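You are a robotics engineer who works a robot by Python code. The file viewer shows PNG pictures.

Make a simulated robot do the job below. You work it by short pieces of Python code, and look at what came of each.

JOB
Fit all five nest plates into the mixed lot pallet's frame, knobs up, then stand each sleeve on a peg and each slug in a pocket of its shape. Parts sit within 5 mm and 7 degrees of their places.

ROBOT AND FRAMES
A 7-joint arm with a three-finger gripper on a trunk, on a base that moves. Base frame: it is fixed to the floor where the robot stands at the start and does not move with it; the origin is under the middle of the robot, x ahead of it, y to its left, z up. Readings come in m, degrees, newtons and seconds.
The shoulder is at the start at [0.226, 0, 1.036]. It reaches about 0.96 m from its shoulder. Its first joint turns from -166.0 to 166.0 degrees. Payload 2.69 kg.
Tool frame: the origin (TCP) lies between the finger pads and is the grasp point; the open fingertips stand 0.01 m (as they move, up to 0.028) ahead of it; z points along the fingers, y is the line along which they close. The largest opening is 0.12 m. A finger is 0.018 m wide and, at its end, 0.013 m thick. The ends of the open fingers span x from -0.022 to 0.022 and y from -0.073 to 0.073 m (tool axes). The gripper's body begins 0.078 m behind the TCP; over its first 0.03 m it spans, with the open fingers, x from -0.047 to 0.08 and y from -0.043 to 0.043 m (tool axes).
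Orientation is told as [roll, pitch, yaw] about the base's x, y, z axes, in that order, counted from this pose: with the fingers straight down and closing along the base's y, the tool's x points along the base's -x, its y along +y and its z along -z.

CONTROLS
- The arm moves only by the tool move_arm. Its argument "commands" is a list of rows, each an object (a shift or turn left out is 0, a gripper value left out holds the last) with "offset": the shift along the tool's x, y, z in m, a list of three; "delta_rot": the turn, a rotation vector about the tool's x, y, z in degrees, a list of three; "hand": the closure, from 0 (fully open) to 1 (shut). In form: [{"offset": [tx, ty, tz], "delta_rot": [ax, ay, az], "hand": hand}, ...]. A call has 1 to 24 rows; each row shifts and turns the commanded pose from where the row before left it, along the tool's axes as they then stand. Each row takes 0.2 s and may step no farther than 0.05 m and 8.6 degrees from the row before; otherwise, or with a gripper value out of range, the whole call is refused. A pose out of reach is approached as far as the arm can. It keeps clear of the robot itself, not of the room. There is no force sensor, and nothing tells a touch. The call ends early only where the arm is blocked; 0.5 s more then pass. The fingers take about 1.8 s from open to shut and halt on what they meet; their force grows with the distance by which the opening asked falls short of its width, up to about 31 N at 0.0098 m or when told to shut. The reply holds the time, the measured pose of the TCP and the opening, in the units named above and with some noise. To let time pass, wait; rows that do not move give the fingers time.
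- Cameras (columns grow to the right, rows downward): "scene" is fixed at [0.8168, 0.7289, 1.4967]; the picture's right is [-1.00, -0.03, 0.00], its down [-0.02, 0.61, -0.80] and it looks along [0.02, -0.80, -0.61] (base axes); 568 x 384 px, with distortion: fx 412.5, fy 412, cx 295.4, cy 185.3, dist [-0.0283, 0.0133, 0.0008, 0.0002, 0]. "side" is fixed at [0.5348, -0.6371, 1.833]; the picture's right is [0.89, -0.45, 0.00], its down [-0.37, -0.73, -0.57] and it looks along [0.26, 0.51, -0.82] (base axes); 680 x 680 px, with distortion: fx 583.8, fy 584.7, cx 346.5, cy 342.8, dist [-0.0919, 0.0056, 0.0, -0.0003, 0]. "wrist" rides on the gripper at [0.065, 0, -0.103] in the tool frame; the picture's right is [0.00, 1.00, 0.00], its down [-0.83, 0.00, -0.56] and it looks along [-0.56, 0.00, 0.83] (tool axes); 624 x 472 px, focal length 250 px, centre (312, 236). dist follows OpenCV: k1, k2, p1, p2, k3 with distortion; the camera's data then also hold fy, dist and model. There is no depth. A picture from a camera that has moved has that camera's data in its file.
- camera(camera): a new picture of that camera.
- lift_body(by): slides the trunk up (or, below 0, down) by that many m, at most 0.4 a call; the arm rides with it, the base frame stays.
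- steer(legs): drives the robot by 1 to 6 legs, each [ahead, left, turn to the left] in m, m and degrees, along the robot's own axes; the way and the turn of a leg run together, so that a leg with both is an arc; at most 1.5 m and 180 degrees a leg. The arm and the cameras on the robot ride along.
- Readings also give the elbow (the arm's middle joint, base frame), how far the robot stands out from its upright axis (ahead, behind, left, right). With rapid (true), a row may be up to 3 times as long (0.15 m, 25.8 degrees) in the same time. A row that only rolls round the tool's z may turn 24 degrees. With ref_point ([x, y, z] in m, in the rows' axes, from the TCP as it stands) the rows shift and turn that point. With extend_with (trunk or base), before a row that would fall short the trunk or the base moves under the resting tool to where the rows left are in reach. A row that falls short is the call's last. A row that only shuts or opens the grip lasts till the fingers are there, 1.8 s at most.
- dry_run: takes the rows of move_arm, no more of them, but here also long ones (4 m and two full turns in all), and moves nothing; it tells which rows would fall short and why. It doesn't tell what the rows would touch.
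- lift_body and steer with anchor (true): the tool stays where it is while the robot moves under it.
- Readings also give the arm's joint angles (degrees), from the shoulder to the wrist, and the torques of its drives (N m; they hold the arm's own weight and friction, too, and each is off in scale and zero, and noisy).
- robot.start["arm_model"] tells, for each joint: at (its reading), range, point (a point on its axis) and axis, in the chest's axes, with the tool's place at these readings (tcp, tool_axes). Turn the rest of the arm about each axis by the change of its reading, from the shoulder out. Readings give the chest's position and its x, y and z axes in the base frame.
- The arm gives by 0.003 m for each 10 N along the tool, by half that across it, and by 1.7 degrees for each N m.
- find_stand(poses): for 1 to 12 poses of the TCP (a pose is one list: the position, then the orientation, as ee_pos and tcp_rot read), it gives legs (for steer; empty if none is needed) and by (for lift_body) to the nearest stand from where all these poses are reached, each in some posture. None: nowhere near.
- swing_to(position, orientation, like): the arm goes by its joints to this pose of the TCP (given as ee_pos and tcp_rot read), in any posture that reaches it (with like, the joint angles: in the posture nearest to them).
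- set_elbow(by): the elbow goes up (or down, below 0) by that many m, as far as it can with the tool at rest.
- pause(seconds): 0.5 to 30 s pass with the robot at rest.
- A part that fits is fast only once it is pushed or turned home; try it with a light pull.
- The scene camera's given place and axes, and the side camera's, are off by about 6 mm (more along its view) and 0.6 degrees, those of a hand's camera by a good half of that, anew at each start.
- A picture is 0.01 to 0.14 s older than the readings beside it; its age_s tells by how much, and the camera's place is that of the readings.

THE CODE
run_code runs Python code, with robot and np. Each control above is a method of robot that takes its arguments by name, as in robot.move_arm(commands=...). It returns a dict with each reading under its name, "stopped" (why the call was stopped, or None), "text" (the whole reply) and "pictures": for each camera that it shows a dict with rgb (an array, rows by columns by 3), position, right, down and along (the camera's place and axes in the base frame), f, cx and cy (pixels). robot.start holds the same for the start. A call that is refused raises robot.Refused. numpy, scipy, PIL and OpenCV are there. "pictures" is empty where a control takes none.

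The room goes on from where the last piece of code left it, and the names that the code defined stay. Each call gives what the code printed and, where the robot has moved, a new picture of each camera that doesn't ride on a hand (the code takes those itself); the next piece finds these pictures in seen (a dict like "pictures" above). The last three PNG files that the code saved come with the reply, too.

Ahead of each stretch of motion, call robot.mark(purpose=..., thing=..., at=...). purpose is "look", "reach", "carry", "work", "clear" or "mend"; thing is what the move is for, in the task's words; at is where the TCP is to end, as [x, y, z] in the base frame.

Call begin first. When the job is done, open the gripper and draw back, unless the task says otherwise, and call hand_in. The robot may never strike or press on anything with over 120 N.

Request:
begin()

```text
The code runs in /workdir/runs/start0.
clock: 0.0
ee_pos: [0.3549, -0.4114, 1.075]
tcp_rot: [-0.1, 0.0, 0.1]
grip_width: 0.1199
joint angles: [19.7, 105.1, 60.2, 101.5, 67.3, 114.7, 49.7]
joint torques: [-1.63, 16.73, -7.3, -4.7, 0.09, 0.15, 0.05]
elbow: [0.5368, -0.1416, 1.1454]
trunk travel left (down, up): [-0.613, 0.0]
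robot x, y, heading: [0.0022, -0.0009, -0.0]
stands out: [0.606, 0.306, 0.306, 0.492]
chest position: [0.1262, 0.0001, 1.0352]
chest axes: [[1.0, 0.0, 0.0], [0.0, 1.0, 0.0], [0.0, 0.0, 1.0]]
at 0 s; pictures: scene, side
```

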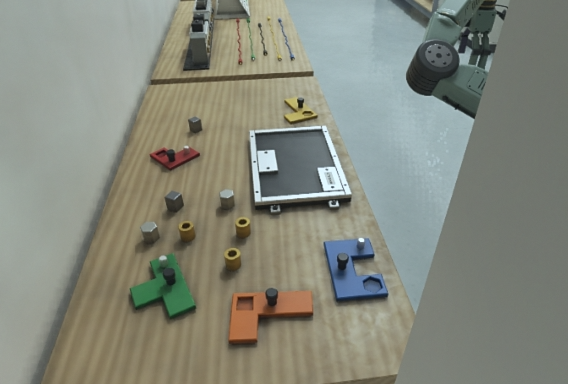

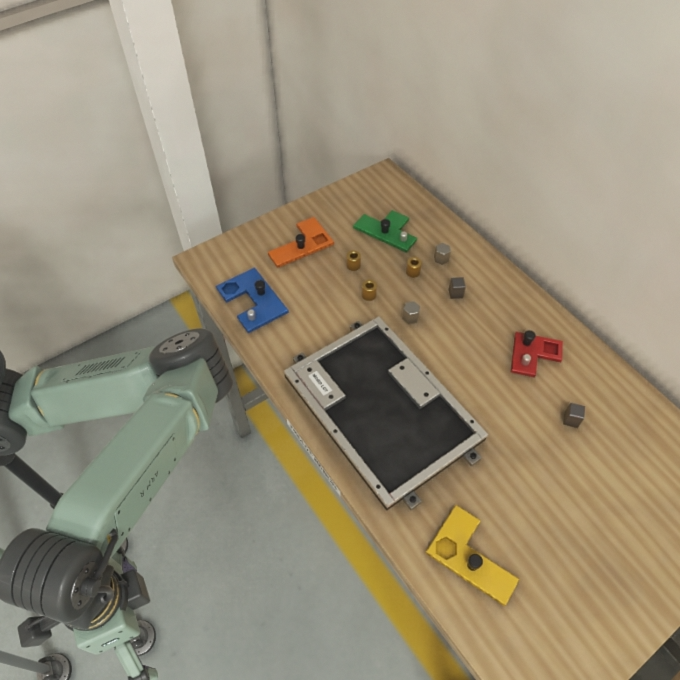

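```python
import numpy as np, cv2, json
from PIL import Image
s=robot.start
for k,v in s.items():
    if k!='pictures': print(k, v)
for c,p in s['pictures'].items():
    print(c,{k:v for k,v in p.items() if k!='rgb'})
def save(rgb,name,box=None,sc=1):
    im=Image.fromarray(np.asarray(rgb).astype(np.uint8))
    if box: im=im.crop(box)
    if sc!=1: im=im.resize((int(im.width*sc),int(im.height*sc)),Image.BICUBIC)
    im.save(name)
save(s['pictures']['scene']['rgb'],'a.png',(110,80,410,360),4)
save(s['pictures']['side']['rgb'],'b.png',(200,190,610,620),3)
```

```text
stopped None
text clock: 0.0
ee_pos: [0.3549, -0.4114, 1.075]
tcp_rot: [-0.1, 0.0, 0.1]
grip_width: 0.1199
joint angles: [19.7, 105.1, 60.2, 101.5, 67.3, 114.7, 49.7]
joint torques: [-1.63, 16.73, -7.3, -4.7, 0.09, 0.15, 0.05]
elbow: [0.5368, -0.1416, 1.1454]
trunk travel left (down, up): [-0.613, 0.0]
robot x, y, heading: [0.0022, -0.0009, -0.0]
stands out: [0.606, 0.306, 0.306, 0.492]
chest position: [0.1262, 0.0001, 1.0352]
chest axes: [[1.0, 0.0, 0.0], [0.0, 1.0, 0.0], [0.0, 0.0, 1.0]]
clock 0.0
ee_pos [0.3549, -0.4114, 1.075]
tcp_rot [-0.1, 0.0, 0.1]
grip_width 0.1199
joint angles [19.7, 105.1, 60.2, 101.5, 67.3, 114.7, 49.7]
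joint torques [-1.63, 16.73, -7.3, -4.7, 0.09, 0.15, 0.05]
elbow [0.5368, -0.1416, 1.1454]
trunk travel left (down, up) [-0.613, 0.0]
robot x, y, heading [0.0022, -0.0009, -0.0]
stands out [0.606, 0.306, 0.306, 0.492]
chest position [0.1262, 0.0001, 1.0352]
chest axes [[1.0, 0.0, 0.0], [0.0, 1.0, 0.0], [0.0, 0.0, 1.0]]
arm_model {'at': [19.72, 105.1, 60.23, 101.55, 67.29, 114.69, 49.67], 'range': [[-164.0, 164.0], [-66.0, 124.0], [-147.0, 147.0], [2.0, 147.0], [-164.0, 164.0], [-115.0, 115.0], [-172.0, 172.0]], 'point': [[0.1, 0.0, 0.1], [0.1, 0.0, 0.0], [0.1982, -0.0352, 0.0281], [0.4126, -0.1446, 0.1107], [0.3733, -0.2411, 0.1712], [0.2293, -0.4106, 0.2734], [0.2293, -0.4106, 0.2034]], 'axis': [[0.0, 0.0, -1.0], [-0.3375, -0.9413, 0.0], [0.9089, -0.3258, 0.2604], [0.0453, -0.5437, -0.8381], [-0.5882, -0.6926, 0.4176], [0.7623, -0.6472, 0.0003], [0.0003, -0.0001, -1.0]], 'slides': [False, False, False, False, False, False, False], 'tcp': [0.2294, -0.4107, 0.038], 'tool_axes': [[-1.0, -0.0001, -0.0003], [-0.0001, 1.0, -0.0001], [0.0003, -0.0001, -1.0]]}
scene {'position': array([0.8168, 0.7289, 1.4967]), 'right': array([-0.9996, -0.0271,  0.    ]), 'down': array([-0.0164,  0.6057, -0.7955]), 'along': array([ 0.0216, -0.7952, -0.6059]), 'f': 412.5, 'cx': 295.4, 'cy': 185.3, 'fy': 412.0, 'dist': array([-0.0283,  0.0133,  0.0008,  0.0002,  0.    ]), 'model': 'radial', 'age_s': 0.051}
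wrist {'position': array([ 0.2911, -0.4099,  1.1767]), 'right': array([-4.8e-03,  1.0e+00,  4.0e-04]), 'down': array([0.8311, 0.0038, 0.5562]), 'along': array([ 0.5562,  0.003 , -0.8311]), 'f': 250.2, 'cx': 312.0, 'cy': 236.0, 'age_s': 0.025}
side {'position': array([ 0.5348, -0.6371,  1.833 ]), 'right': array([ 0.8949, -0.4463,  0.    ]), 'down': array([-0.3657, -0.7334, -0.5731]), 'along': array([ 0.2558,  0.5129, -0.8195]), 'f': 583.8, 'cx': 346.5, 'cy': 342.8, 'fy': 584.7, 'dist': array([-0.0919,  0.0056,  0.    , -0.0003,  0.    ]), 'model': 'radial', 'age_s': 0.069}
at 0 s; pictures: a.png, b.png
```

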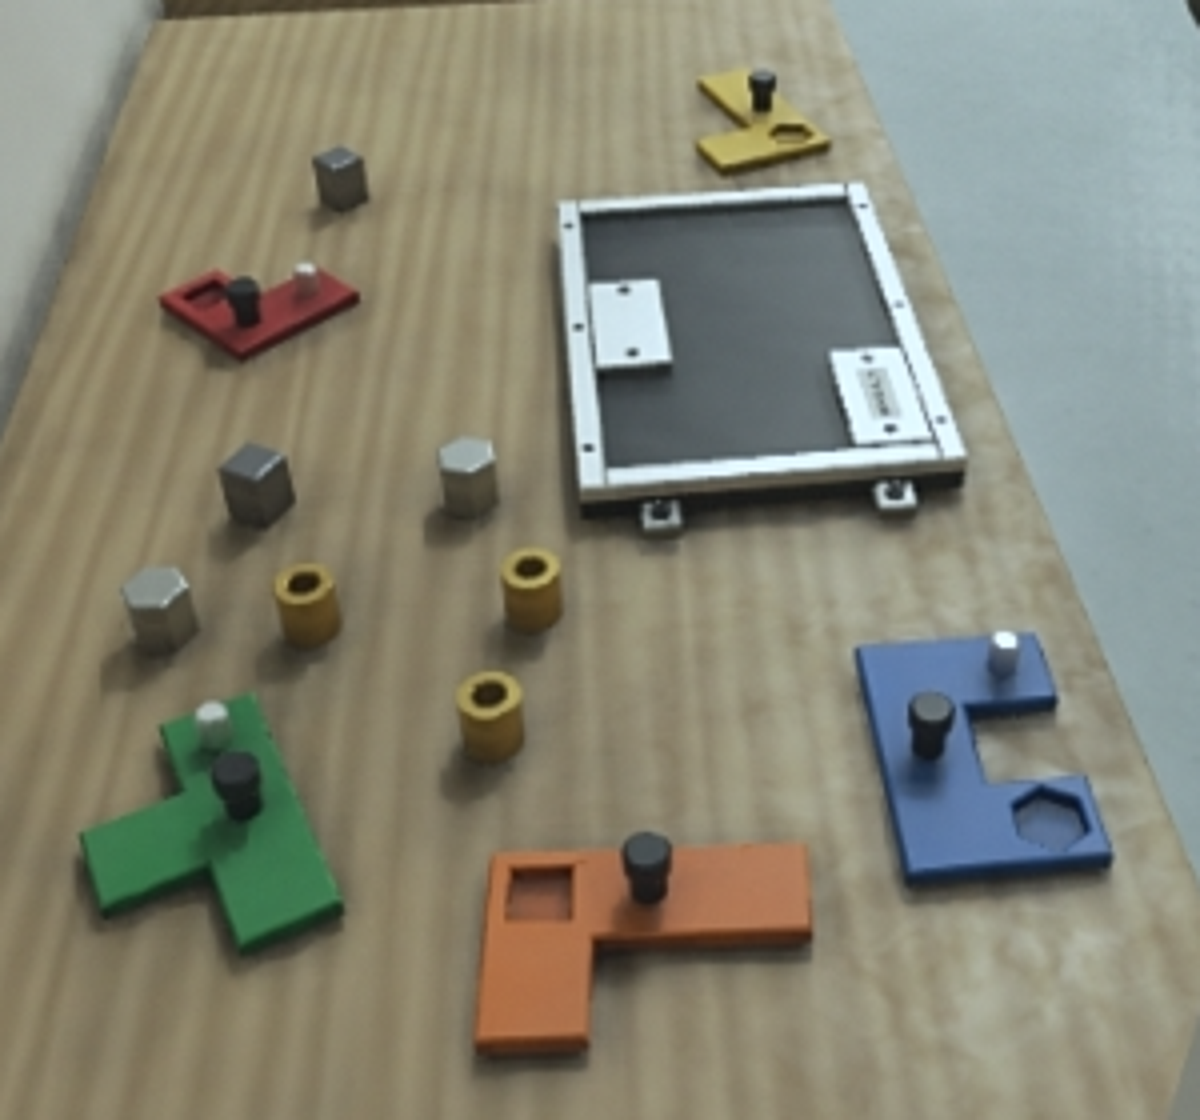

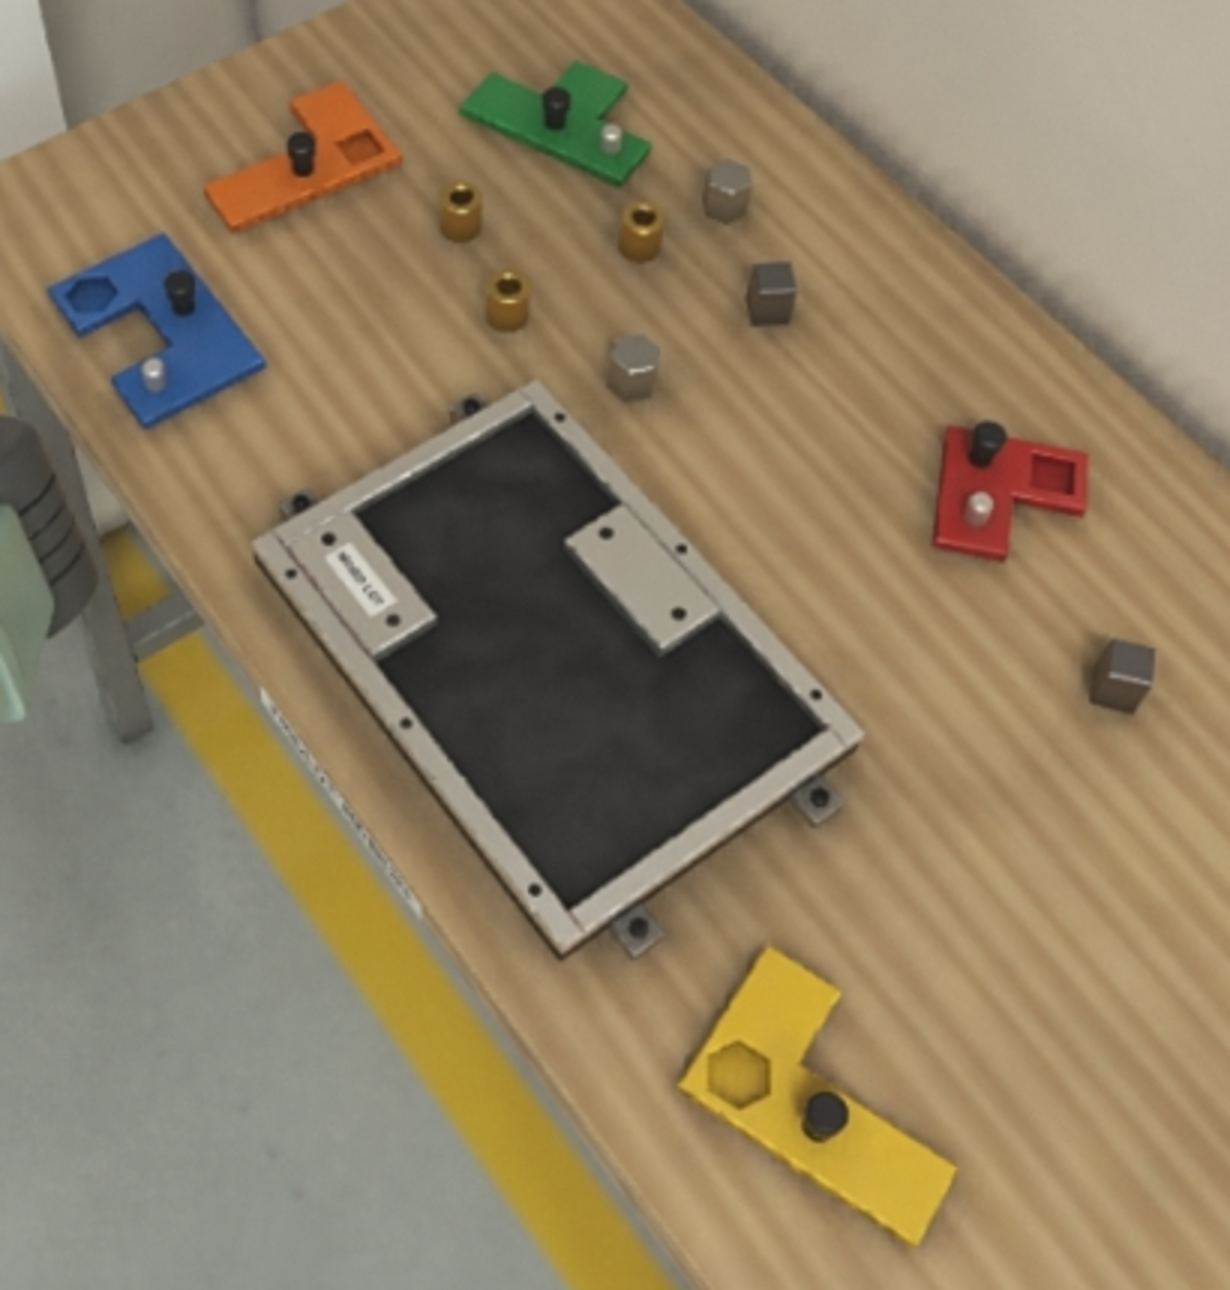

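```python
from scipy.spatial.transform import Rotation as Rot
from scipy.optimize import least_squares
def grab(cam,n=6):
    ps=[robot.camera(camera=cam) for _ in range(n)]
    p=dict(ps[-1]['pictures'][cam])
    p['rgb']=np.mean([q['pictures'][cam]['rgb'].astype(float) for q in ps],axis=0)
    for k in ['position','right','down','along']:
        p[k]=np.mean([q['pictures'][cam][k] for q in ps],axis=0)
    p['ee']=np.mean([q['ee_pos'] for q in ps],axis=0); p['rot']=np.array([q['tcp_rot'] for q in ps])
    p['grip']=np.mean([q['grip_width'] for q in ps])
    return p
def camK(p):
    return np.array([[p['f'],0,p['cx']],[0,p.get('fy',p['f']),p['cy']],[0,0,1.]]), np.array(p.get('dist',np.zeros(5)),float)
def camR(p):
    R=np.array([p['right'],p['down'],p['along']],float)
    u,_,vt=np.linalg.svd(R); return u@vt
def proj(p,X):
    X=np.atleast_2d(np.array(X,float)); K,d=camK(p)
    Xc=(X-p['position'])@camR(p).T
    x=Xc[:,0]/Xc[:,2]; y=Xc[:,1]/Xc[:,2]; r2=x*x+y*y
    k=1+d[0]*r2+d[1]*r2**2+d[4]*r2**3
    xd=x*k+2*d[2]*x*y+d[3]*(r2+2*x*x); yd=y*k+d[2]*(r2+2*y*y)+2*d[3]*x*y
    return np.c_[K[0,0]*xd+K[0,2],K[1,1]*yd+K[1,2]]
def ray(p,uv):
    K,d=camK(p); uv=np.atleast_2d(np.array(uv,float))
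    n=cv2.undistortPoints(uv.reshape(-1,1,2),K,d).reshape(-1,2)
    r=np.c_[n,np.ones(len(n))]@camR(p); return r/np.linalg.norm(r,axis=1,keepdims=True)
def onz(p,uv,z):
    r=ray(p,uv); t=(z-p['position'][2])/r[:,2]; return p['position']+r*t[:,None]
def tri(obs):
    A=np.zeros((3,3));b=np.zeros(3)
    for p,uv in obs:
        r=ray(p,uv)[0];M=np.eye(3)-np.outer(r,r);A+=M;b+=M@p['position']
    X=np.linalg.solve(A,b)
    return X,[np.round(proj(p,X)[0]-uv,1) for p,uv in obs]
SC=grab('scene',10); SD=grab('side',10); W0=grab('wrist',3)
def ua(u,v): return np.array([110+(u+.5)/4-.5,80+(v+.5)/4-.5])
def ub(u,v): return np.array([200+(u+.5)/3-.5,190+(v+.5)/3-.5])
pairs={'f1':((588,447),(560,417)),'f2':((578,327),(681,549)),'f3':((568,225),(815,694)),'f4':((941,420),(291,574)),'f5':((899,304),(406,723)),'f6':((863,205),(534,890)),
'b1':((632,352),(606,533)),'b2':((624,290),(678,613)),'b3':((890,428),(328,539)),'b4':((867,358),(393,620)),
'ky':((762,77),(826,1109)),'kr':((242,286),(989,435)),'kg':((236,767),(556,97)),'ko':((647,848),(301,143)),'kb':((931,707),(180,282)),
's1':((531,566),(508,285)),'s2':((305,581),(642,215)),'s3':((490,692),(462,194)),'h1':((467,453),(634,353)),'h2':((156,585),(729,177)),'q1':((255,460),(771,277)),'q2':((339,157),(1131,659)),
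'pg':((211,712),(611,131)),'pb':((1004,640),(153,366)),'pr':((305,269),(980,501))}
np.set_printoptions(precision=4,suppress=True,linewidth=160)
for k,(a,b) in pairs.items():
    print(k,*tri([(SC,ua(*a)),(SD,ub(*b))]))
save(W0['rgb'],'w.png',None,2)
```

```text
Traceback (most recent call last):
  File "code2", line 37, in <module>
    SC=grab('scene',10); SD=grab('side',10); W0=grab('wrist',3)
  File "code2", line 10, in grab
    p['ee']=np.mean([q['ee_pos'] for q in ps],axis=0); p['rot']=np.array([q['tcp_rot'] for q in ps])
                     ~^^^^^^^^^^
KeyError: 'ee_pos'
at 0 s; pictures: none, as the robot has not moved
```

```python
q=robot.camera(camera='wrist'); print({k:v for k,v in q.items() if k!='pictures'}); print({k:v for k,v in q['pictures']['wrist'].items() if k!='rgb'})
def grab(cam,n=6):
    ps=[robot.camera(camera=cam) for _ in range(n)]
    p=dict(ps[-1]['pictures'][cam])
    p['rgb']=np.mean([q['pictures'][cam]['rgb'].astype(float) for q in ps],axis=0)
    for k in ['position','right','down','along']:
        p[k]=np.mean([q['pictures'][cam][k] for q in ps],axis=0)
    p['allpos']=np.array([q['pictures'][cam]['position'] for q in ps])
    return p
SC=grab('scene',10); SD=grab('side',10); W0=grab('wrist',4)
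print(W0['allpos'])
def ua(u,v): return np.array([110+(u+.5)/4-.5,80+(v+.5)/4-.5])
def ub(u,v): return np.array([200+(u+.5)/3-.5,190+(v+.5)/3-.5])
pairs={'f1':((588,447),(560,417)),'f2':((578,327),(681,549)),'f3':((568,225),(815,694)),'f4':((941,420),(291,574)),'f5':((899,304),(406,723)),'f6':((863,205),(534,890)),
'b1':((632,352),(606,533)),'b2':((624,290),(678,613)),'b3':((890,428),(328,539)),'b4':((867,358),(393,620)),
'ky':((762,77),(826,1109)),'kr':((242,286),(989,435)),'kg':((236,767),(556,97)),'ko':((647,848),(301,143)),'kb':((931,707),(180,282)),
's1':((531,566),(508,285)),'s2':((305,581),(642,215)),'s3':((490,692),(462,194)),'h1':((467,453),(634,353)),'h2':((156,585),(729,177)),'q1':((255,460),(771,277)),'q2':((339,157),(1131,659)),
'pg':((211,712),(611,131)),'pb':((1004,640),(153,366)),'pr':((305,269),(980,501))}
np.set_printoptions(precision=4,suppress=True,linewidth=160)
for k,(a,b) in pairs.items():
    print(k,*tri([(SC,ua(*a)),(SD,ub(*b))]))
save(W0['rgb'],'w.png',None,2)
```

```text
{'stopped': None, 'text': 'taken', 'taken': ''}
{'position': array([ 0.2911, -0.4099,  1.1767]), 'right': array([-4.8e-03,  1.0e+00,  4.0e-04]), 'down': array([0.8311, 0.0038, 0.5562]), 'along': array([ 0.5562,  0.003 , -0.8311]), 'f': 250.2, 'cx': 312.0, 'cy': 236.0, 'age_s': 0.025}
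[[ 0.2911 -0.4099  1.1767]
 [ 0.2911 -0.4099  1.1767]
 [ 0.2911 -0.4099  1.1767]
 [ 0.2911 -0.4099  1.1767]]
f1 [ 0.9254 -0.0468  0.883 ] [array([2.4, 0.8]), array([ 2.7, -1.3])]
f2 [ 0.9446 -0.1737  0.8837] [array([2.3, 0.9]), array([ 3. , -1.6])]
f3 [ 0.9644 -0.3007  0.8861] [array([2.4, 1. ]), array([ 3.6, -2. ])]
f4 [ 0.7121 -0.0805  0.8835] [array([2.1, 0.4]), array([ 2.6, -0.8])]
f5 [ 0.7317 -0.2073  0.8851] [array([1.9, 0.4]), array([ 2.8, -0.9])]
f6 [ 0.7512 -0.335   0.8878] [array([2.1, 0.5]), array([ 3.5, -1.3])]
b1 [ 0.9064 -0.143   0.8859] [array([2.3, 0.8]), array([ 2.9, -1.4])]
b2 [ 0.9174 -0.215   0.8868] [array([2.2, 0.8]), array([ 3.1, -1.6])]
b3 [ 0.7438 -0.0683  0.8858] [array([2.2, 0.5]), array([ 2.7, -0.9])]
b4 [ 0.7553 -0.1408  0.8866] [array([2.1, 0.5]), array([ 2.8, -1. ])]
ky [ 0.8283 -0.5152  0.9028] [array([2.1, 0.7]), array([ 4.2, -1.9])]
kr [ 1.1715 -0.1946  0.8971] [array([2.7, 1.4]), array([ 3.2, -2.4])]
kg [1.0653 0.2166 0.894 ] [array([2.9, 1.1]), array([ 2.1, -1.4])]
ko [0.8683 0.257  0.8939] [array([2.5, 0.7]), array([ 2. , -0.8])]
kb [0.7355 0.168  0.8947] [array([2.2, 0.4]), array([ 2. , -0.5])]
s1 [0.9449 0.0671 0.8898] [array([2.4, 0.8]), array([ 2.3, -1.2])]
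s2 [1.0646 0.0835 0.8902] [array([2.6, 1.1]), array([ 2.3, -1.5])]
s3 [0.9545 0.1601 0.8897] [array([2.1, 0.7]), array([ 1.8, -0.9])]
h1 [ 0.994  -0.0269  0.8922] [array([2.6, 1. ]), array([ 2.7, -1.6])]
h2 [1.1437 0.0891 0.8896] [array([2.9, 1.3]), array([ 2.4, -1.8])]
q1 [ 1.1152 -0.012   0.8954] [array([2.8, 1.3]), array([ 2.7, -1.9])]
q2 [ 1.1463 -0.3736  0.8993] [array([2.1, 1.2]), array([ 3.2, -2.2])]
pg [1.0909 0.174  0.8845] [array([2.9, 1.2]), array([ 2.2, -1.5])]
pb [0.693  0.1123 0.8866] [array([2.3, 0.4]), array([ 2.3, -0.5])]
pr [ 1.1392 -0.2314  0.8883] [array([2.5, 1.3]), array([ 3.2, -2.2])]
at 0 s; pictures: w.png
```

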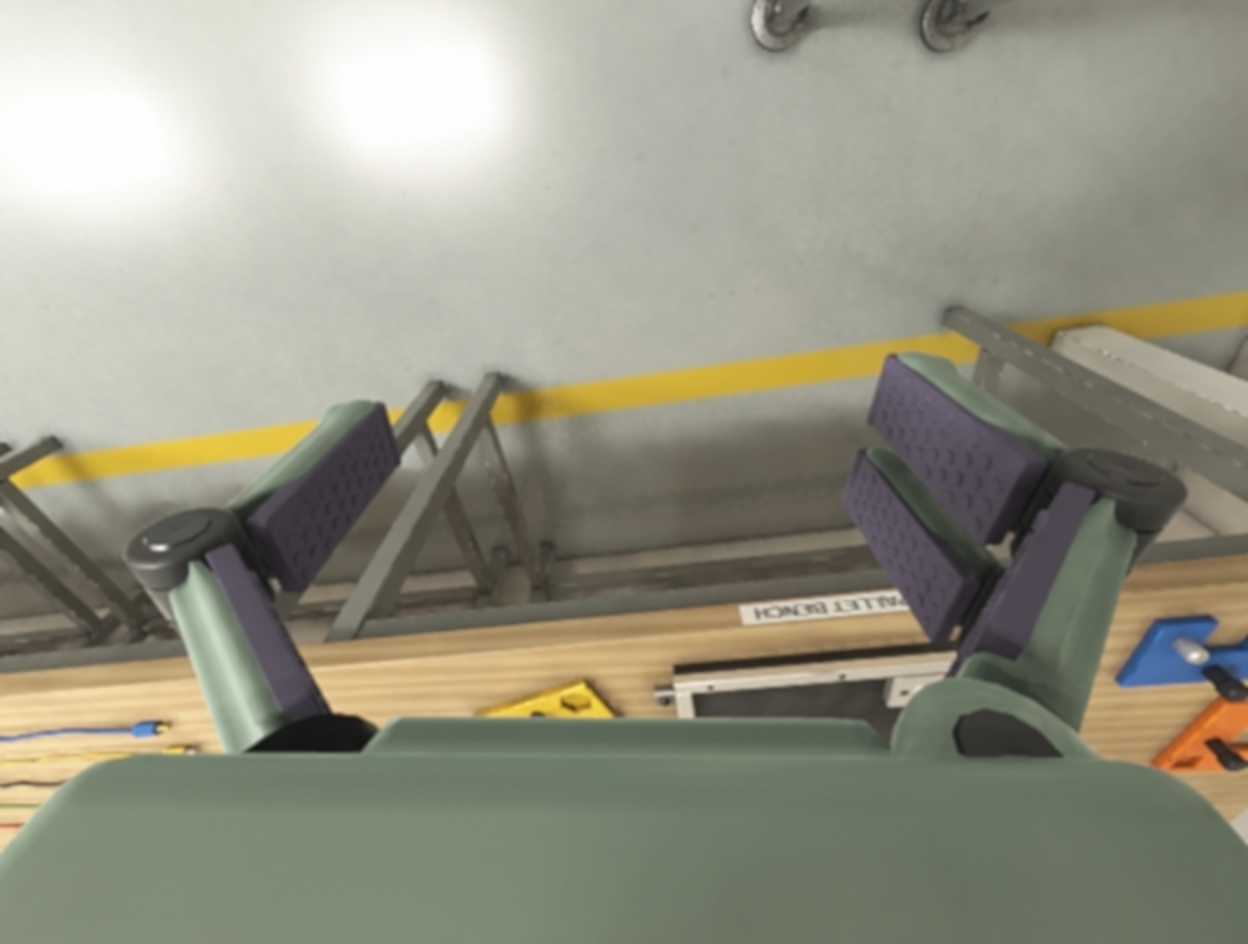

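```python
def adj(p,d):
    q=dict(p); q['position']=p['position']+d[:3]
    R=camR(p)@Rot.from_rotvec(d[3:6]).as_matrix().T
    q['right'],q['down'],q['along']=R; return q
keys=list(pairs)
X0=np.array([tri([(SC,ua(*pairs[k][0])),(SD,ub(*pairs[k][1]))])[0] for k in keys])
groups=[['f1','f2','f3','f4','f5','f6'],['b1','b2','b3','b4'],['ky','kr','kg','ko','kb'],['s1','s2','s3'],['h1','h2'],['q1','q2'],['pg','pb','pr']]
def res(v):
    a=adj(SC,v[:6]);b=adj(SD,v[6:12]);X=v[12:].reshape(-1,3)
    r=[(proj(a,X)-[ua(*pairs[k][0]) for k in keys]).ravel()/.3,(proj(b,X)-[ub(*pairs[k][1]) for k in keys]).ravel()/.3]
    r+=[v[0:3]/.005,v[3:6]/np.radians(.4),v[6:9]/.005,v[9:12]/np.radians(.4)]
    for g in groups:
        z=X[[keys.index(k) for k in g],2]; r.append((z-z.mean())/.0002)
    return np.concatenate(r)
o=least_squares(res,np.r_[np.zeros(12),X0.ravel()])
print(o.cost,o.x[:12]); SCa=adj(SC,o.x[:6]);SDa=adj(SD,o.x[6:12]);XP=dict(zip(keys,o.x[12:].reshape(-1,3)))
for k in keys: print(k,XP[k])
def ortho(p,z,x0,x1,y0,y1,res=.0005):
    # up = +x, left = +y
    xs=np.arange(x1,x0,-res);ys=np.arange(y1,y0,-res)
    YY,XX=np.meshgrid(ys,xs)
    P=np.c_[XX.ravel(),YY.ravel(),np.full(XX.size,z)]
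    uv=proj(p,P).astype(np.float32)
    im=cv2.remap(p['rgb'].astype(np.float32),uv[:,0].reshape(XX.shape),uv[:,1].reshape(XX.shape),cv2.INTER_CUBIC)
    return np.clip(im,0,255).astype(np.uint8)
save(ortho(SDa,.868,.6,1.3,-.65,.4,.0007),'a.png');save(ortho(SCa,.868,.6,1.3,-.65,.4,.0007),'b.png')
```

```text
10.268105999465332 [-0.0008  0.0003  0.0005  0.0098  0.0014 -0.0032  0.0008 -0.0003 -0.0005  0.003  -0.0046  0.0008]
f1 [ 0.9266 -0.0399  0.8787]
f2 [ 0.9458 -0.1672  0.8786]
f3 [ 0.9658 -0.2947  0.8787]
f4 [ 0.7131 -0.0727  0.8786]
f5 [ 0.7327 -0.2001  0.8786]
f6 [ 0.7522 -0.3283  0.8787]
b1 [ 0.9076 -0.1362  0.8807]
b2 [ 0.9187 -0.2085  0.8807]
b3 [ 0.7448 -0.0605  0.8807]
b4 [ 0.7563 -0.1333  0.8807]
ky [ 0.8294 -0.5103  0.8927]
kr [ 1.1727 -0.1893  0.8927]
kg [1.0665 0.2227 0.8927]
ko [0.8695 0.2642 0.8927]
kb [0.7367 0.1759 0.8927]
s1 [0.946  0.074  0.8875]
s2 [1.0659 0.0898 0.8876]
s3 [0.9556 0.1669 0.8876]
h1 [ 0.9953 -0.0203  0.888 ]
h2 [1.1448 0.095  0.888 ]
q1 [ 1.1164 -0.006   0.8925]
q2 [ 1.1485 -0.3687  0.8926]
pg [1.0921 0.1802 0.8833]
pb [0.6942 0.1204 0.8833]
pr [ 1.1407 -0.226   0.8833]
at 0 s; pictures: a.png, b.png
```

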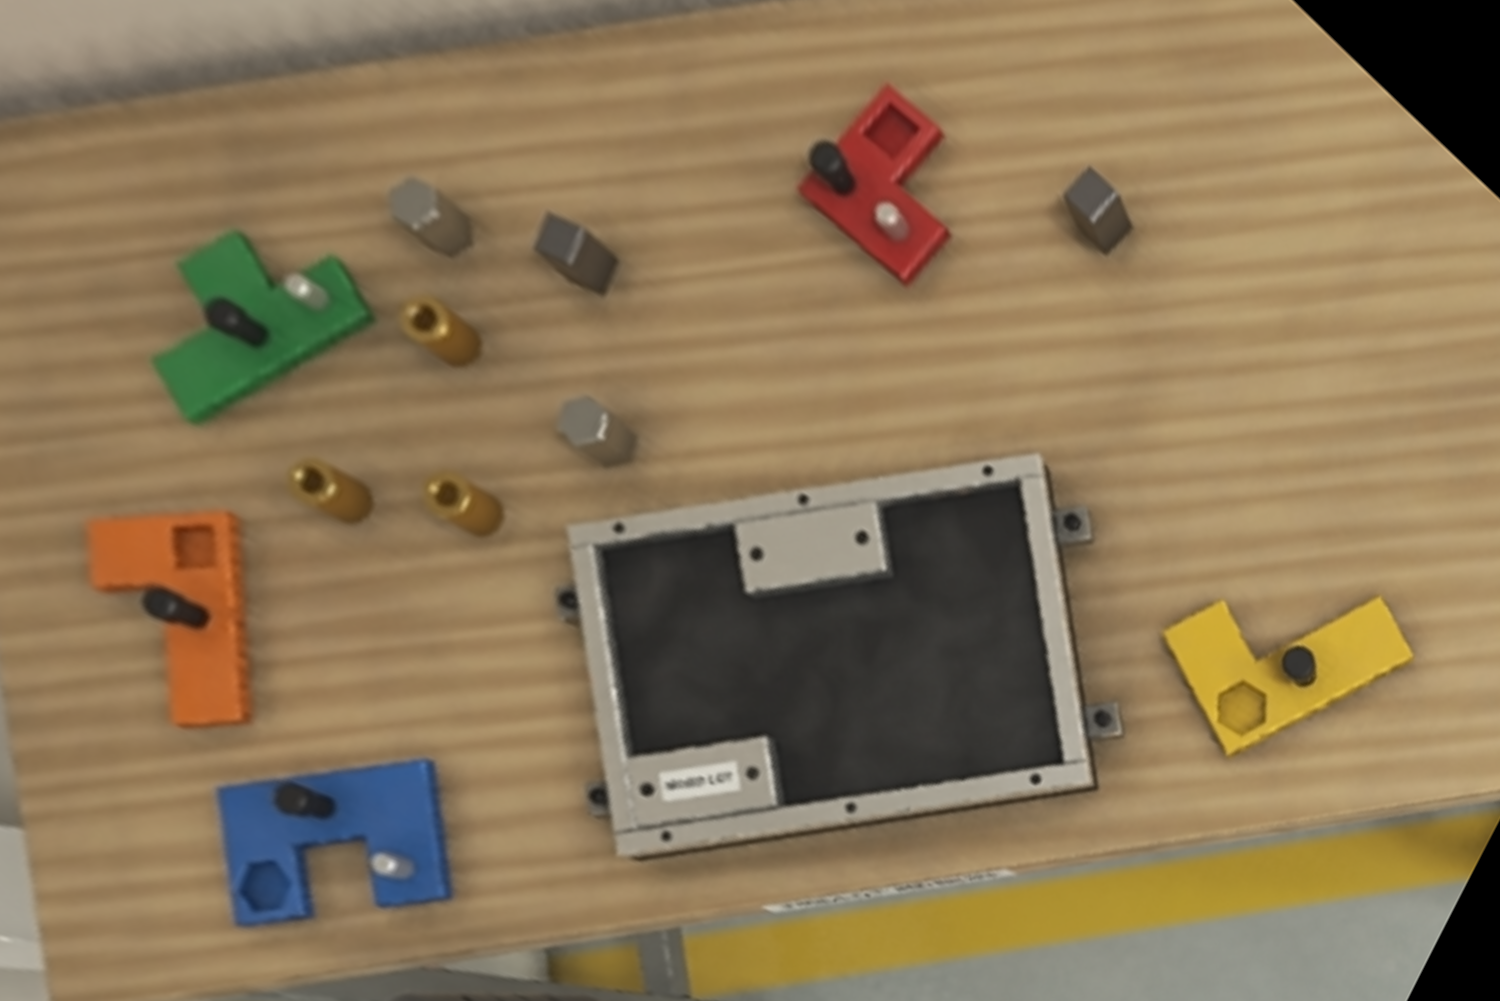

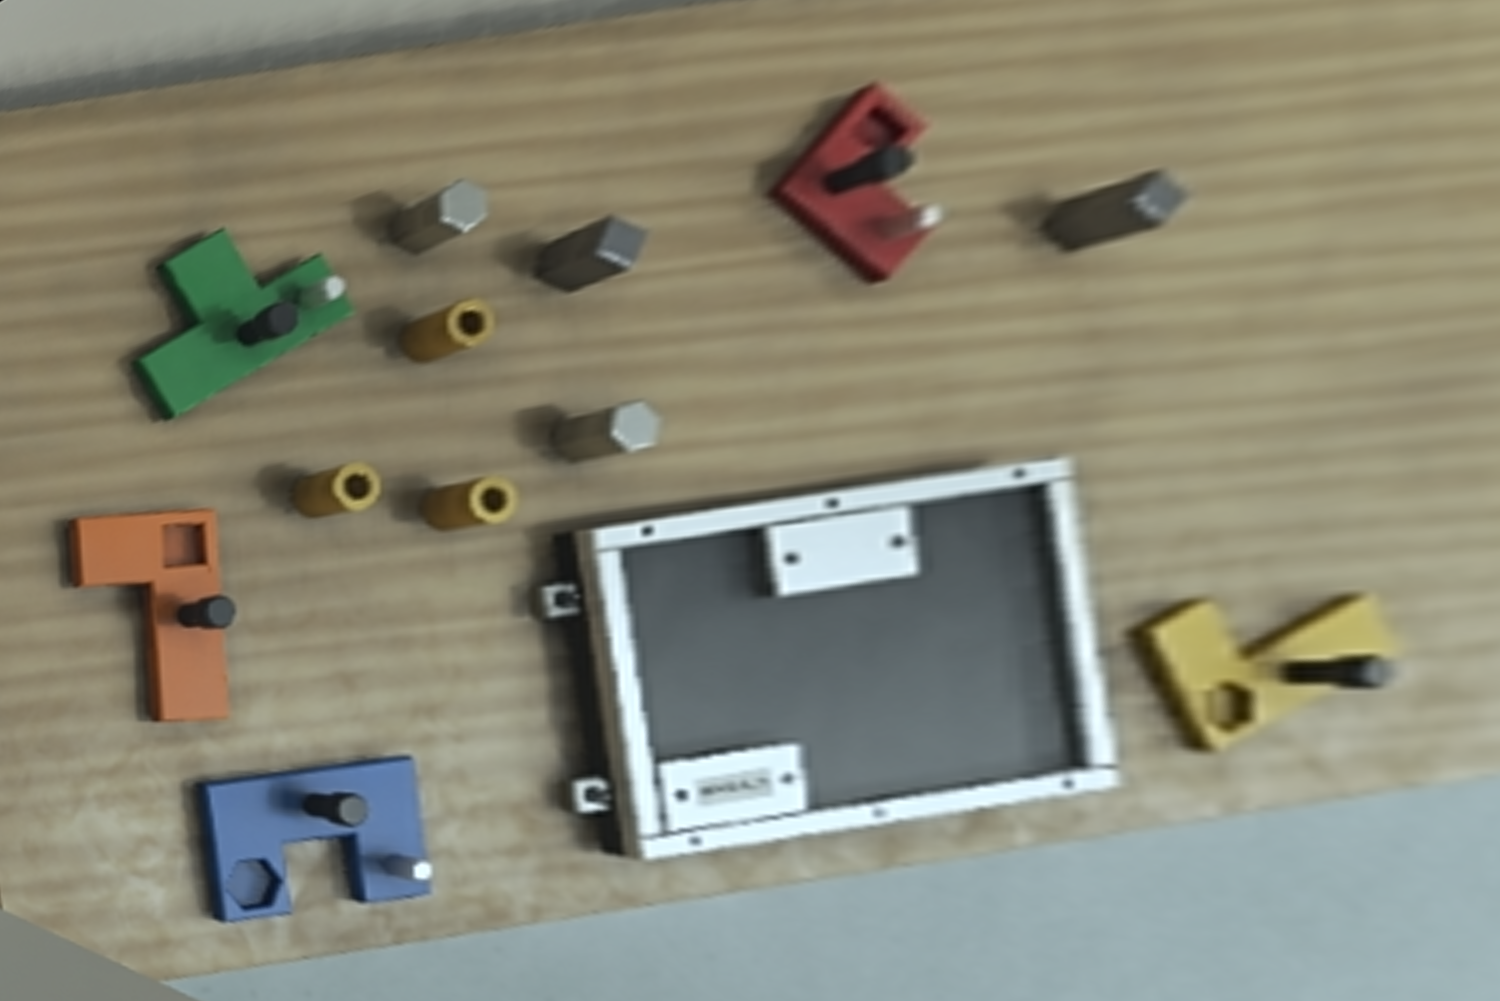

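```python
# cell coords (u: away from the robot, v: to the left); knob cell at the origin
PL={'orange':dict(cells=[(0,0),(-1,0),(1,0),(1,1)],feat={(1,0):'sq'}),
    'yellow':dict(cells=[(0,0),(0,-1),(0,1),(1,1)],feat={(0,1):'hex'}),
    'green':dict(cells=[(0,0),(0,1),(0,-1),(1,0)],feat={(0,-1):'peg'}),
    'blue':dict(cells=[(0,0),(0,1),(0,-1),(-1,1),(-1,-1)],feat={(-1,1):'hex',(-1,-1):'peg'}),
    'red':dict(cells=[(0,0),(1,0),(0,-1)],feat={(1,0):'sq',(0,-1):'peg'})}
free={(u,v) for u in range(4) for v in range(6)}-{(3,2),(3,3),(0,4),(0,5)}
def rk(c,k):
    for _ in range(k%4): c=(-c[1],c[0])
    return c
sols=[]
def solve(fr,left,cur):
    if not left: sols.append(dict(cur));return
    n=left[0]
    for k in range(4):
        for o in free:
            cs={(o[0]+rk(c,k)[0],o[1]+rk(c,k)[1]) for c in PL[n]['cells']}
            if cs<=fr: solve(fr-cs,left[1:],cur+[(n,(o,k))])
solve(free,['blue','green','orange','yellow','red'],[])
for so in sols:
    g={}
    for n,(o,k) in so.items():
        for c in PL[n]['cells']:
            g[(o[0]+rk(c,k)[0],o[1]+rk(c,k)[1])]=n[0].upper()+':'+('knb' if c==(0,0) else PL[n]['feat'].get(c,'...')).ljust(3)
    print(so)
    for u in range(3,-1,-1): print(' '.join(g.get((u,v),'#####') for v in range(5,-1,-1)))
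a=robot.camera(camera='side')['pictures']['side']['rgb'].astype(float);b=robot.camera(camera='side')['pictures']['side']['rgb'].astype(float)
print(np.abs(a-b).mean())
save(SC['rgb'],'a.png',(120,180,260,325),8)
save(SC['rgb'],'b.png',(220,225,400,350),7)
save(SD['rgb'],'c.png',(420,490,530,610),8)
```

```text
{'blue': ((2, 5), 1), 'green': ((1, 2), 3), 'orange': ((1, 3), 0), 'yellow': ((1, 0), 1), 'red': ((3, 1), 3)}
B:... B:peg ##### ##### R:knb R:sq 
B:knb O:... O:sq  G:... R:peg Y:...
B:... B:hex O:knb G:knb G:... Y:knb
##### ##### O:... G:peg Y:... Y:hex
0.8218584198385236
at 0 s; pictures: a.png, b.png, c.png
```

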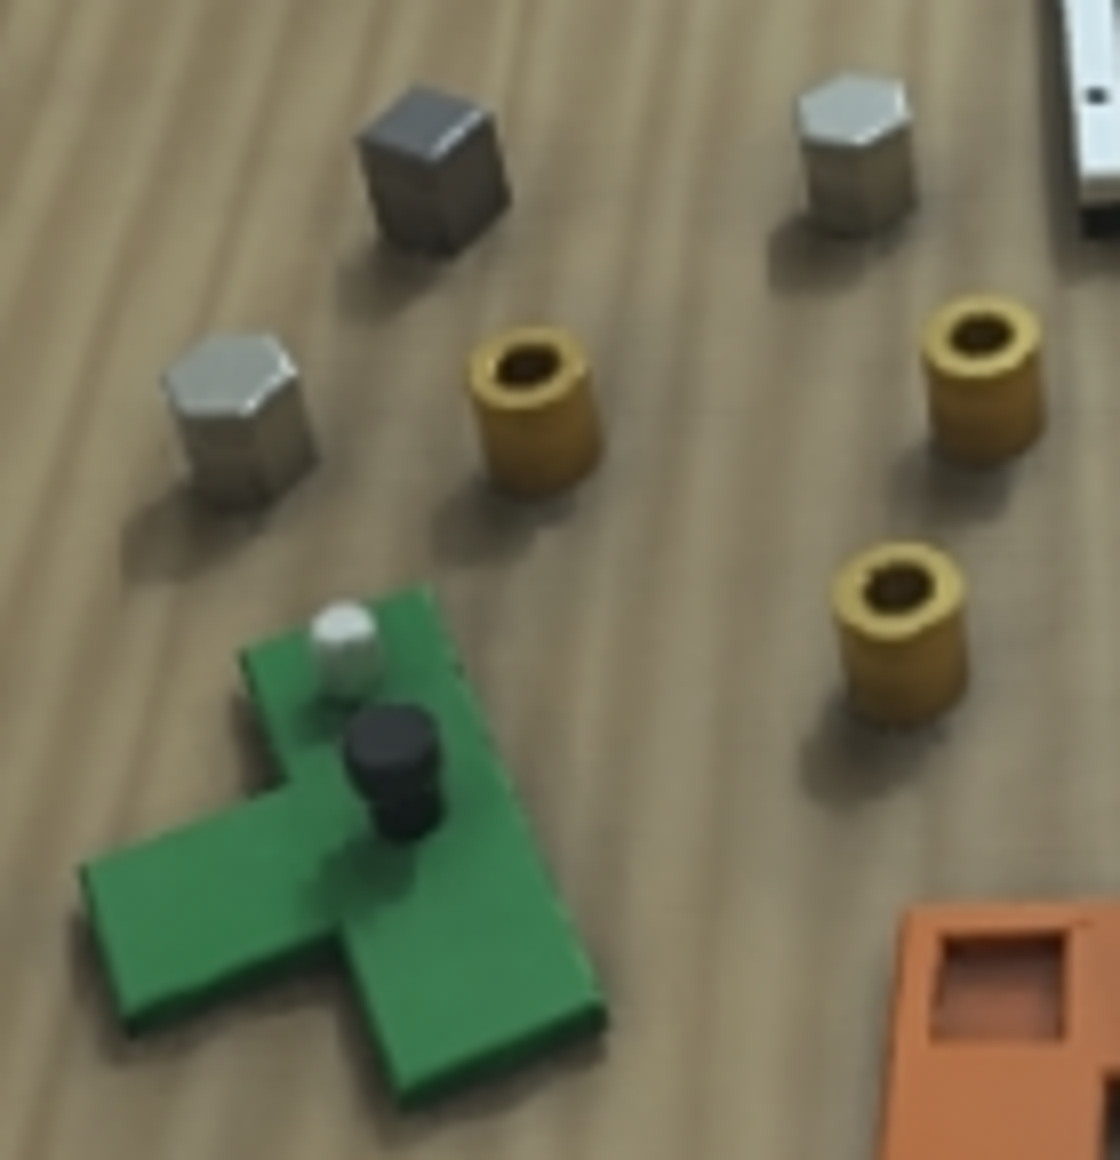

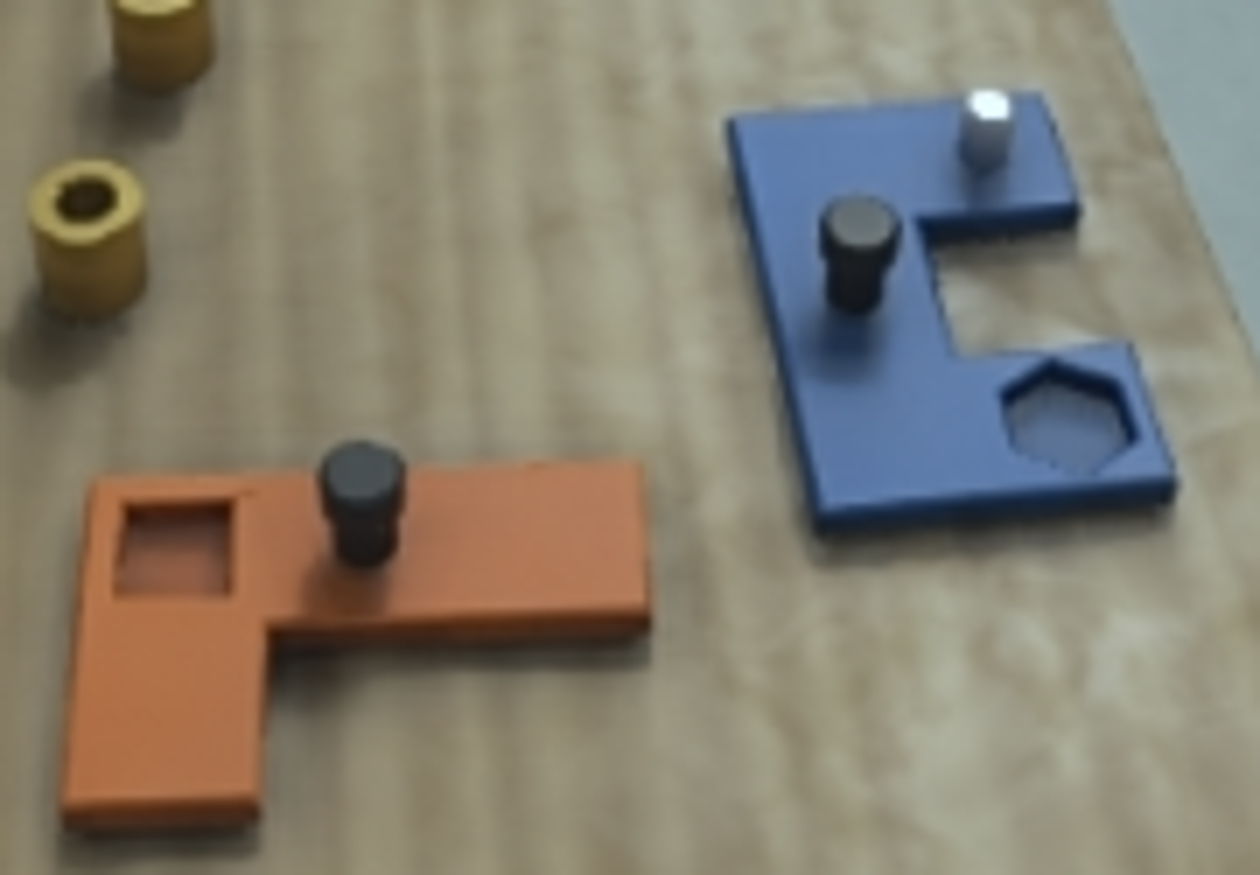

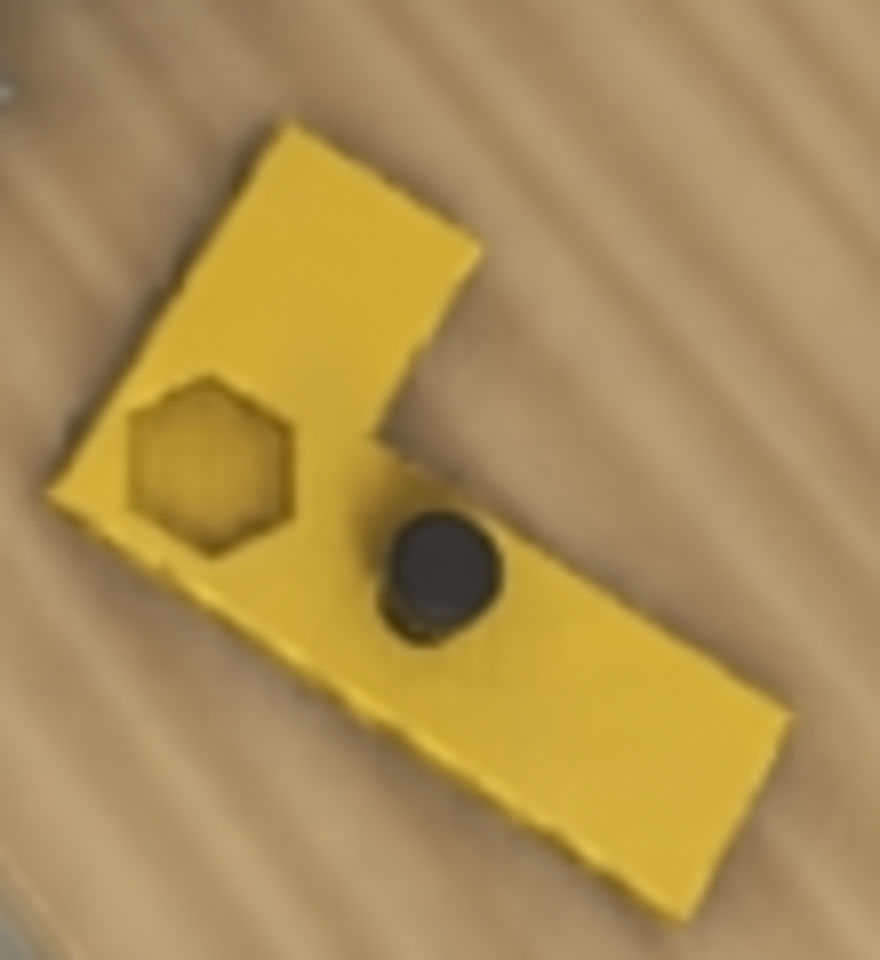

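```python
print('edge',onz(SDa,[(173,259),(300,441),(470,680),(388,158),(680,408)],.853))
print('edge sc',onz(SCa,[(314,76),(414,313),(151,84),(44,383)],.853))
print('pillar side rays on floor',onz(SDa,[(186,290),(222,255),(240,433),(55,668),(146,636),(120,545)],0.0))
print('wrist floor',onz(W0,[(388,12),(474,12),(476,158),(247,190),(217,195),(545,165),(526,170)],0.03))
for uv in [(520,0),(398,383)]:
    r=ray(SCa,uv)[0]; print('scene pillar ray',[SCa['position']+r*t for t in (.2,.3,.4,.5)])
for uv in [(112,0),(170,0),(180,255),(220,235)]:
    print('side pillar',[onz(SDa,uv,z)[0] for z in (1.6,1.4,1.2,1.0,.8,.6)])
AM=robot.start['arm_model']
def fk(q):
    R=np.eye(3);t=np.zeros(3);pts=[]
    for i in range(7):
        p=np.array(AM['point'][i]);a=np.array(AM['axis'][i]);a=a/np.linalg.norm(a)
        pts.append(R@p+t)
        Ri=Rot.from_rotvec(a*np.radians(q[i]-AM['at'][i])).as_matrix()
        t=R@(p-Ri@p)+t;R=R@Ri
    return R@np.array(AM['tcp'])+t,R@np.array(AM['tool_axes']).T,pts
print(fk(np.zeros(7)))
poses=[[.829,-.51,.9,0,0,-30],[1.173,-.189,.97,0,0,20],[1.067,.223,.97,0,0,60],[.87,.264,.9,0,0,0],[.737,.176,.9,0,0,-40],[1.149,-.369,.97,0,0,0],[1.145,.095,.97,0,0,0],[.769,-.22,.91,0,0,10],[.784,-.319,.91,0,0,10],[.81,-.163,.91,0,0,10],[.769,-.22,1.0,0,0,10]]
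print(robot.find_stand(poses=poses))
```

```text
edge [[ 0.5928  0.3704  0.853 ]
 [ 0.6712 -0.179   0.853 ]
 [ 0.737  -0.6546  0.853 ]
 [ 1.2158  0.4735  0.853 ]
 [ 1.3647 -0.4508  0.853 ]]
edge sc [[ 0.7795 -0.7923  0.853 ]
 [ 0.6096  0.2753  0.853 ]
 [ 1.391  -0.7051  0.853 ]
 [ 1.2211  0.4212  0.853 ]]
pillar side rays on floor [[ 0.6412  1.0528  0.    ]
 [ 0.8413  1.174   0.    ]
 [ 0.6139  0.3403  0.    ]
 [-0.1403 -0.1307  0.    ]
 [ 0.129  -0.1559  0.    ]
 [ 0.1309  0.1389  0.    ]]
wrist floor [[ 0.1277 -0.1481  0.03  ]
 [ 0.1263  0.1485  0.03  ]
 [ 0.6267  0.3407  0.03  ]
 [ 0.7882 -0.7262  0.03  ]
 [ 0.8155 -0.879   0.03  ]
 [ 0.6575  0.6726  0.03  ]
 [ 0.6816  0.5959  0.03  ]]
scene pillar ray [array([0.7305, 0.5531, 1.4559]), array([0.6877, 0.4651, 1.4353]), array([0.645 , 0.3771, 1.4146]), array([0.6023, 0.2891, 1.394 ])]
scene pillar ray [array([0.7739, 0.6415, 1.3224]), array([0.7528, 0.5976, 1.235 ]), array([0.7318, 0.5538, 1.1477]), array([0.7108, 0.5099, 1.0603])]
side pillar [array([ 0.5883, -0.0561,  1.6   ]), array([0.6335, 0.4439, 1.4   ]), array([0.6787, 0.9439, 1.2   ]), array([0.724 , 1.4438, 1.    ]), array([0.7692, 1.9438, 0.8   ]), array([0.8145, 2.4438, 0.6   ])]
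side pillar [array([ 0.635 , -0.0846,  1.6   ]), array([0.7205, 0.3908, 1.4   ]), array([0.806 , 0.8663, 1.2   ]), array([0.8915, 1.3417, 1.    ]), array([0.977 , 1.8171, 0.8   ]), array([1.0625, 2.2925, 0.6   ])]
side pillar [array([ 0.5536, -0.397 ,  1.6   ]), array([ 0.569 , -0.1902,  1.4   ]), array([0.5844, 0.0166, 1.2   ]), array([0.5998, 0.2234, 1.    ]), array([0.6153, 0.4301, 0.8   ]), array([0.6307, 0.6369, 0.6   ])]
side pillar [array([ 0.5785, -0.3922,  1.6   ]), array([ 0.6154, -0.1813,  1.4   ]), array([0.6523, 0.0295, 1.2   ]), array([0.6892, 0.2404, 1.    ]), array([0.7261, 0.4512, 0.8   ]), array([0.763 , 0.6621, 0.6   ])]
(array([ 0.1   ,  0.0002, -0.9554]), array([[-1.    , -0.0001, -0.0001],
       [-0.0001,  1.    ,  0.0002],
       [ 0.0001,  0.0002, -1.    ]]), [array([0.1, 0. , 0.1]), array([0.1, 0. , 0. ]), array([ 0.1  ,  0.   , -0.108]), array([ 0.1353,  0.0001, -0.3601]), array([ 0.1   ,  0.0001, -0.4753]), array([ 0.1   ,  0.0002, -0.72  ]), array([ 0.0999,  0.0002, -0.79  ])])
{'stopped': None, 'text': 'legs: [[0.45, 0.0, 0.0]]\nby: -0.1', 'legs': [[0.45, 0.0, 0.0]], 'by': -0.1, 'pictures': {}}
at 0 s; pictures: scene, side
```

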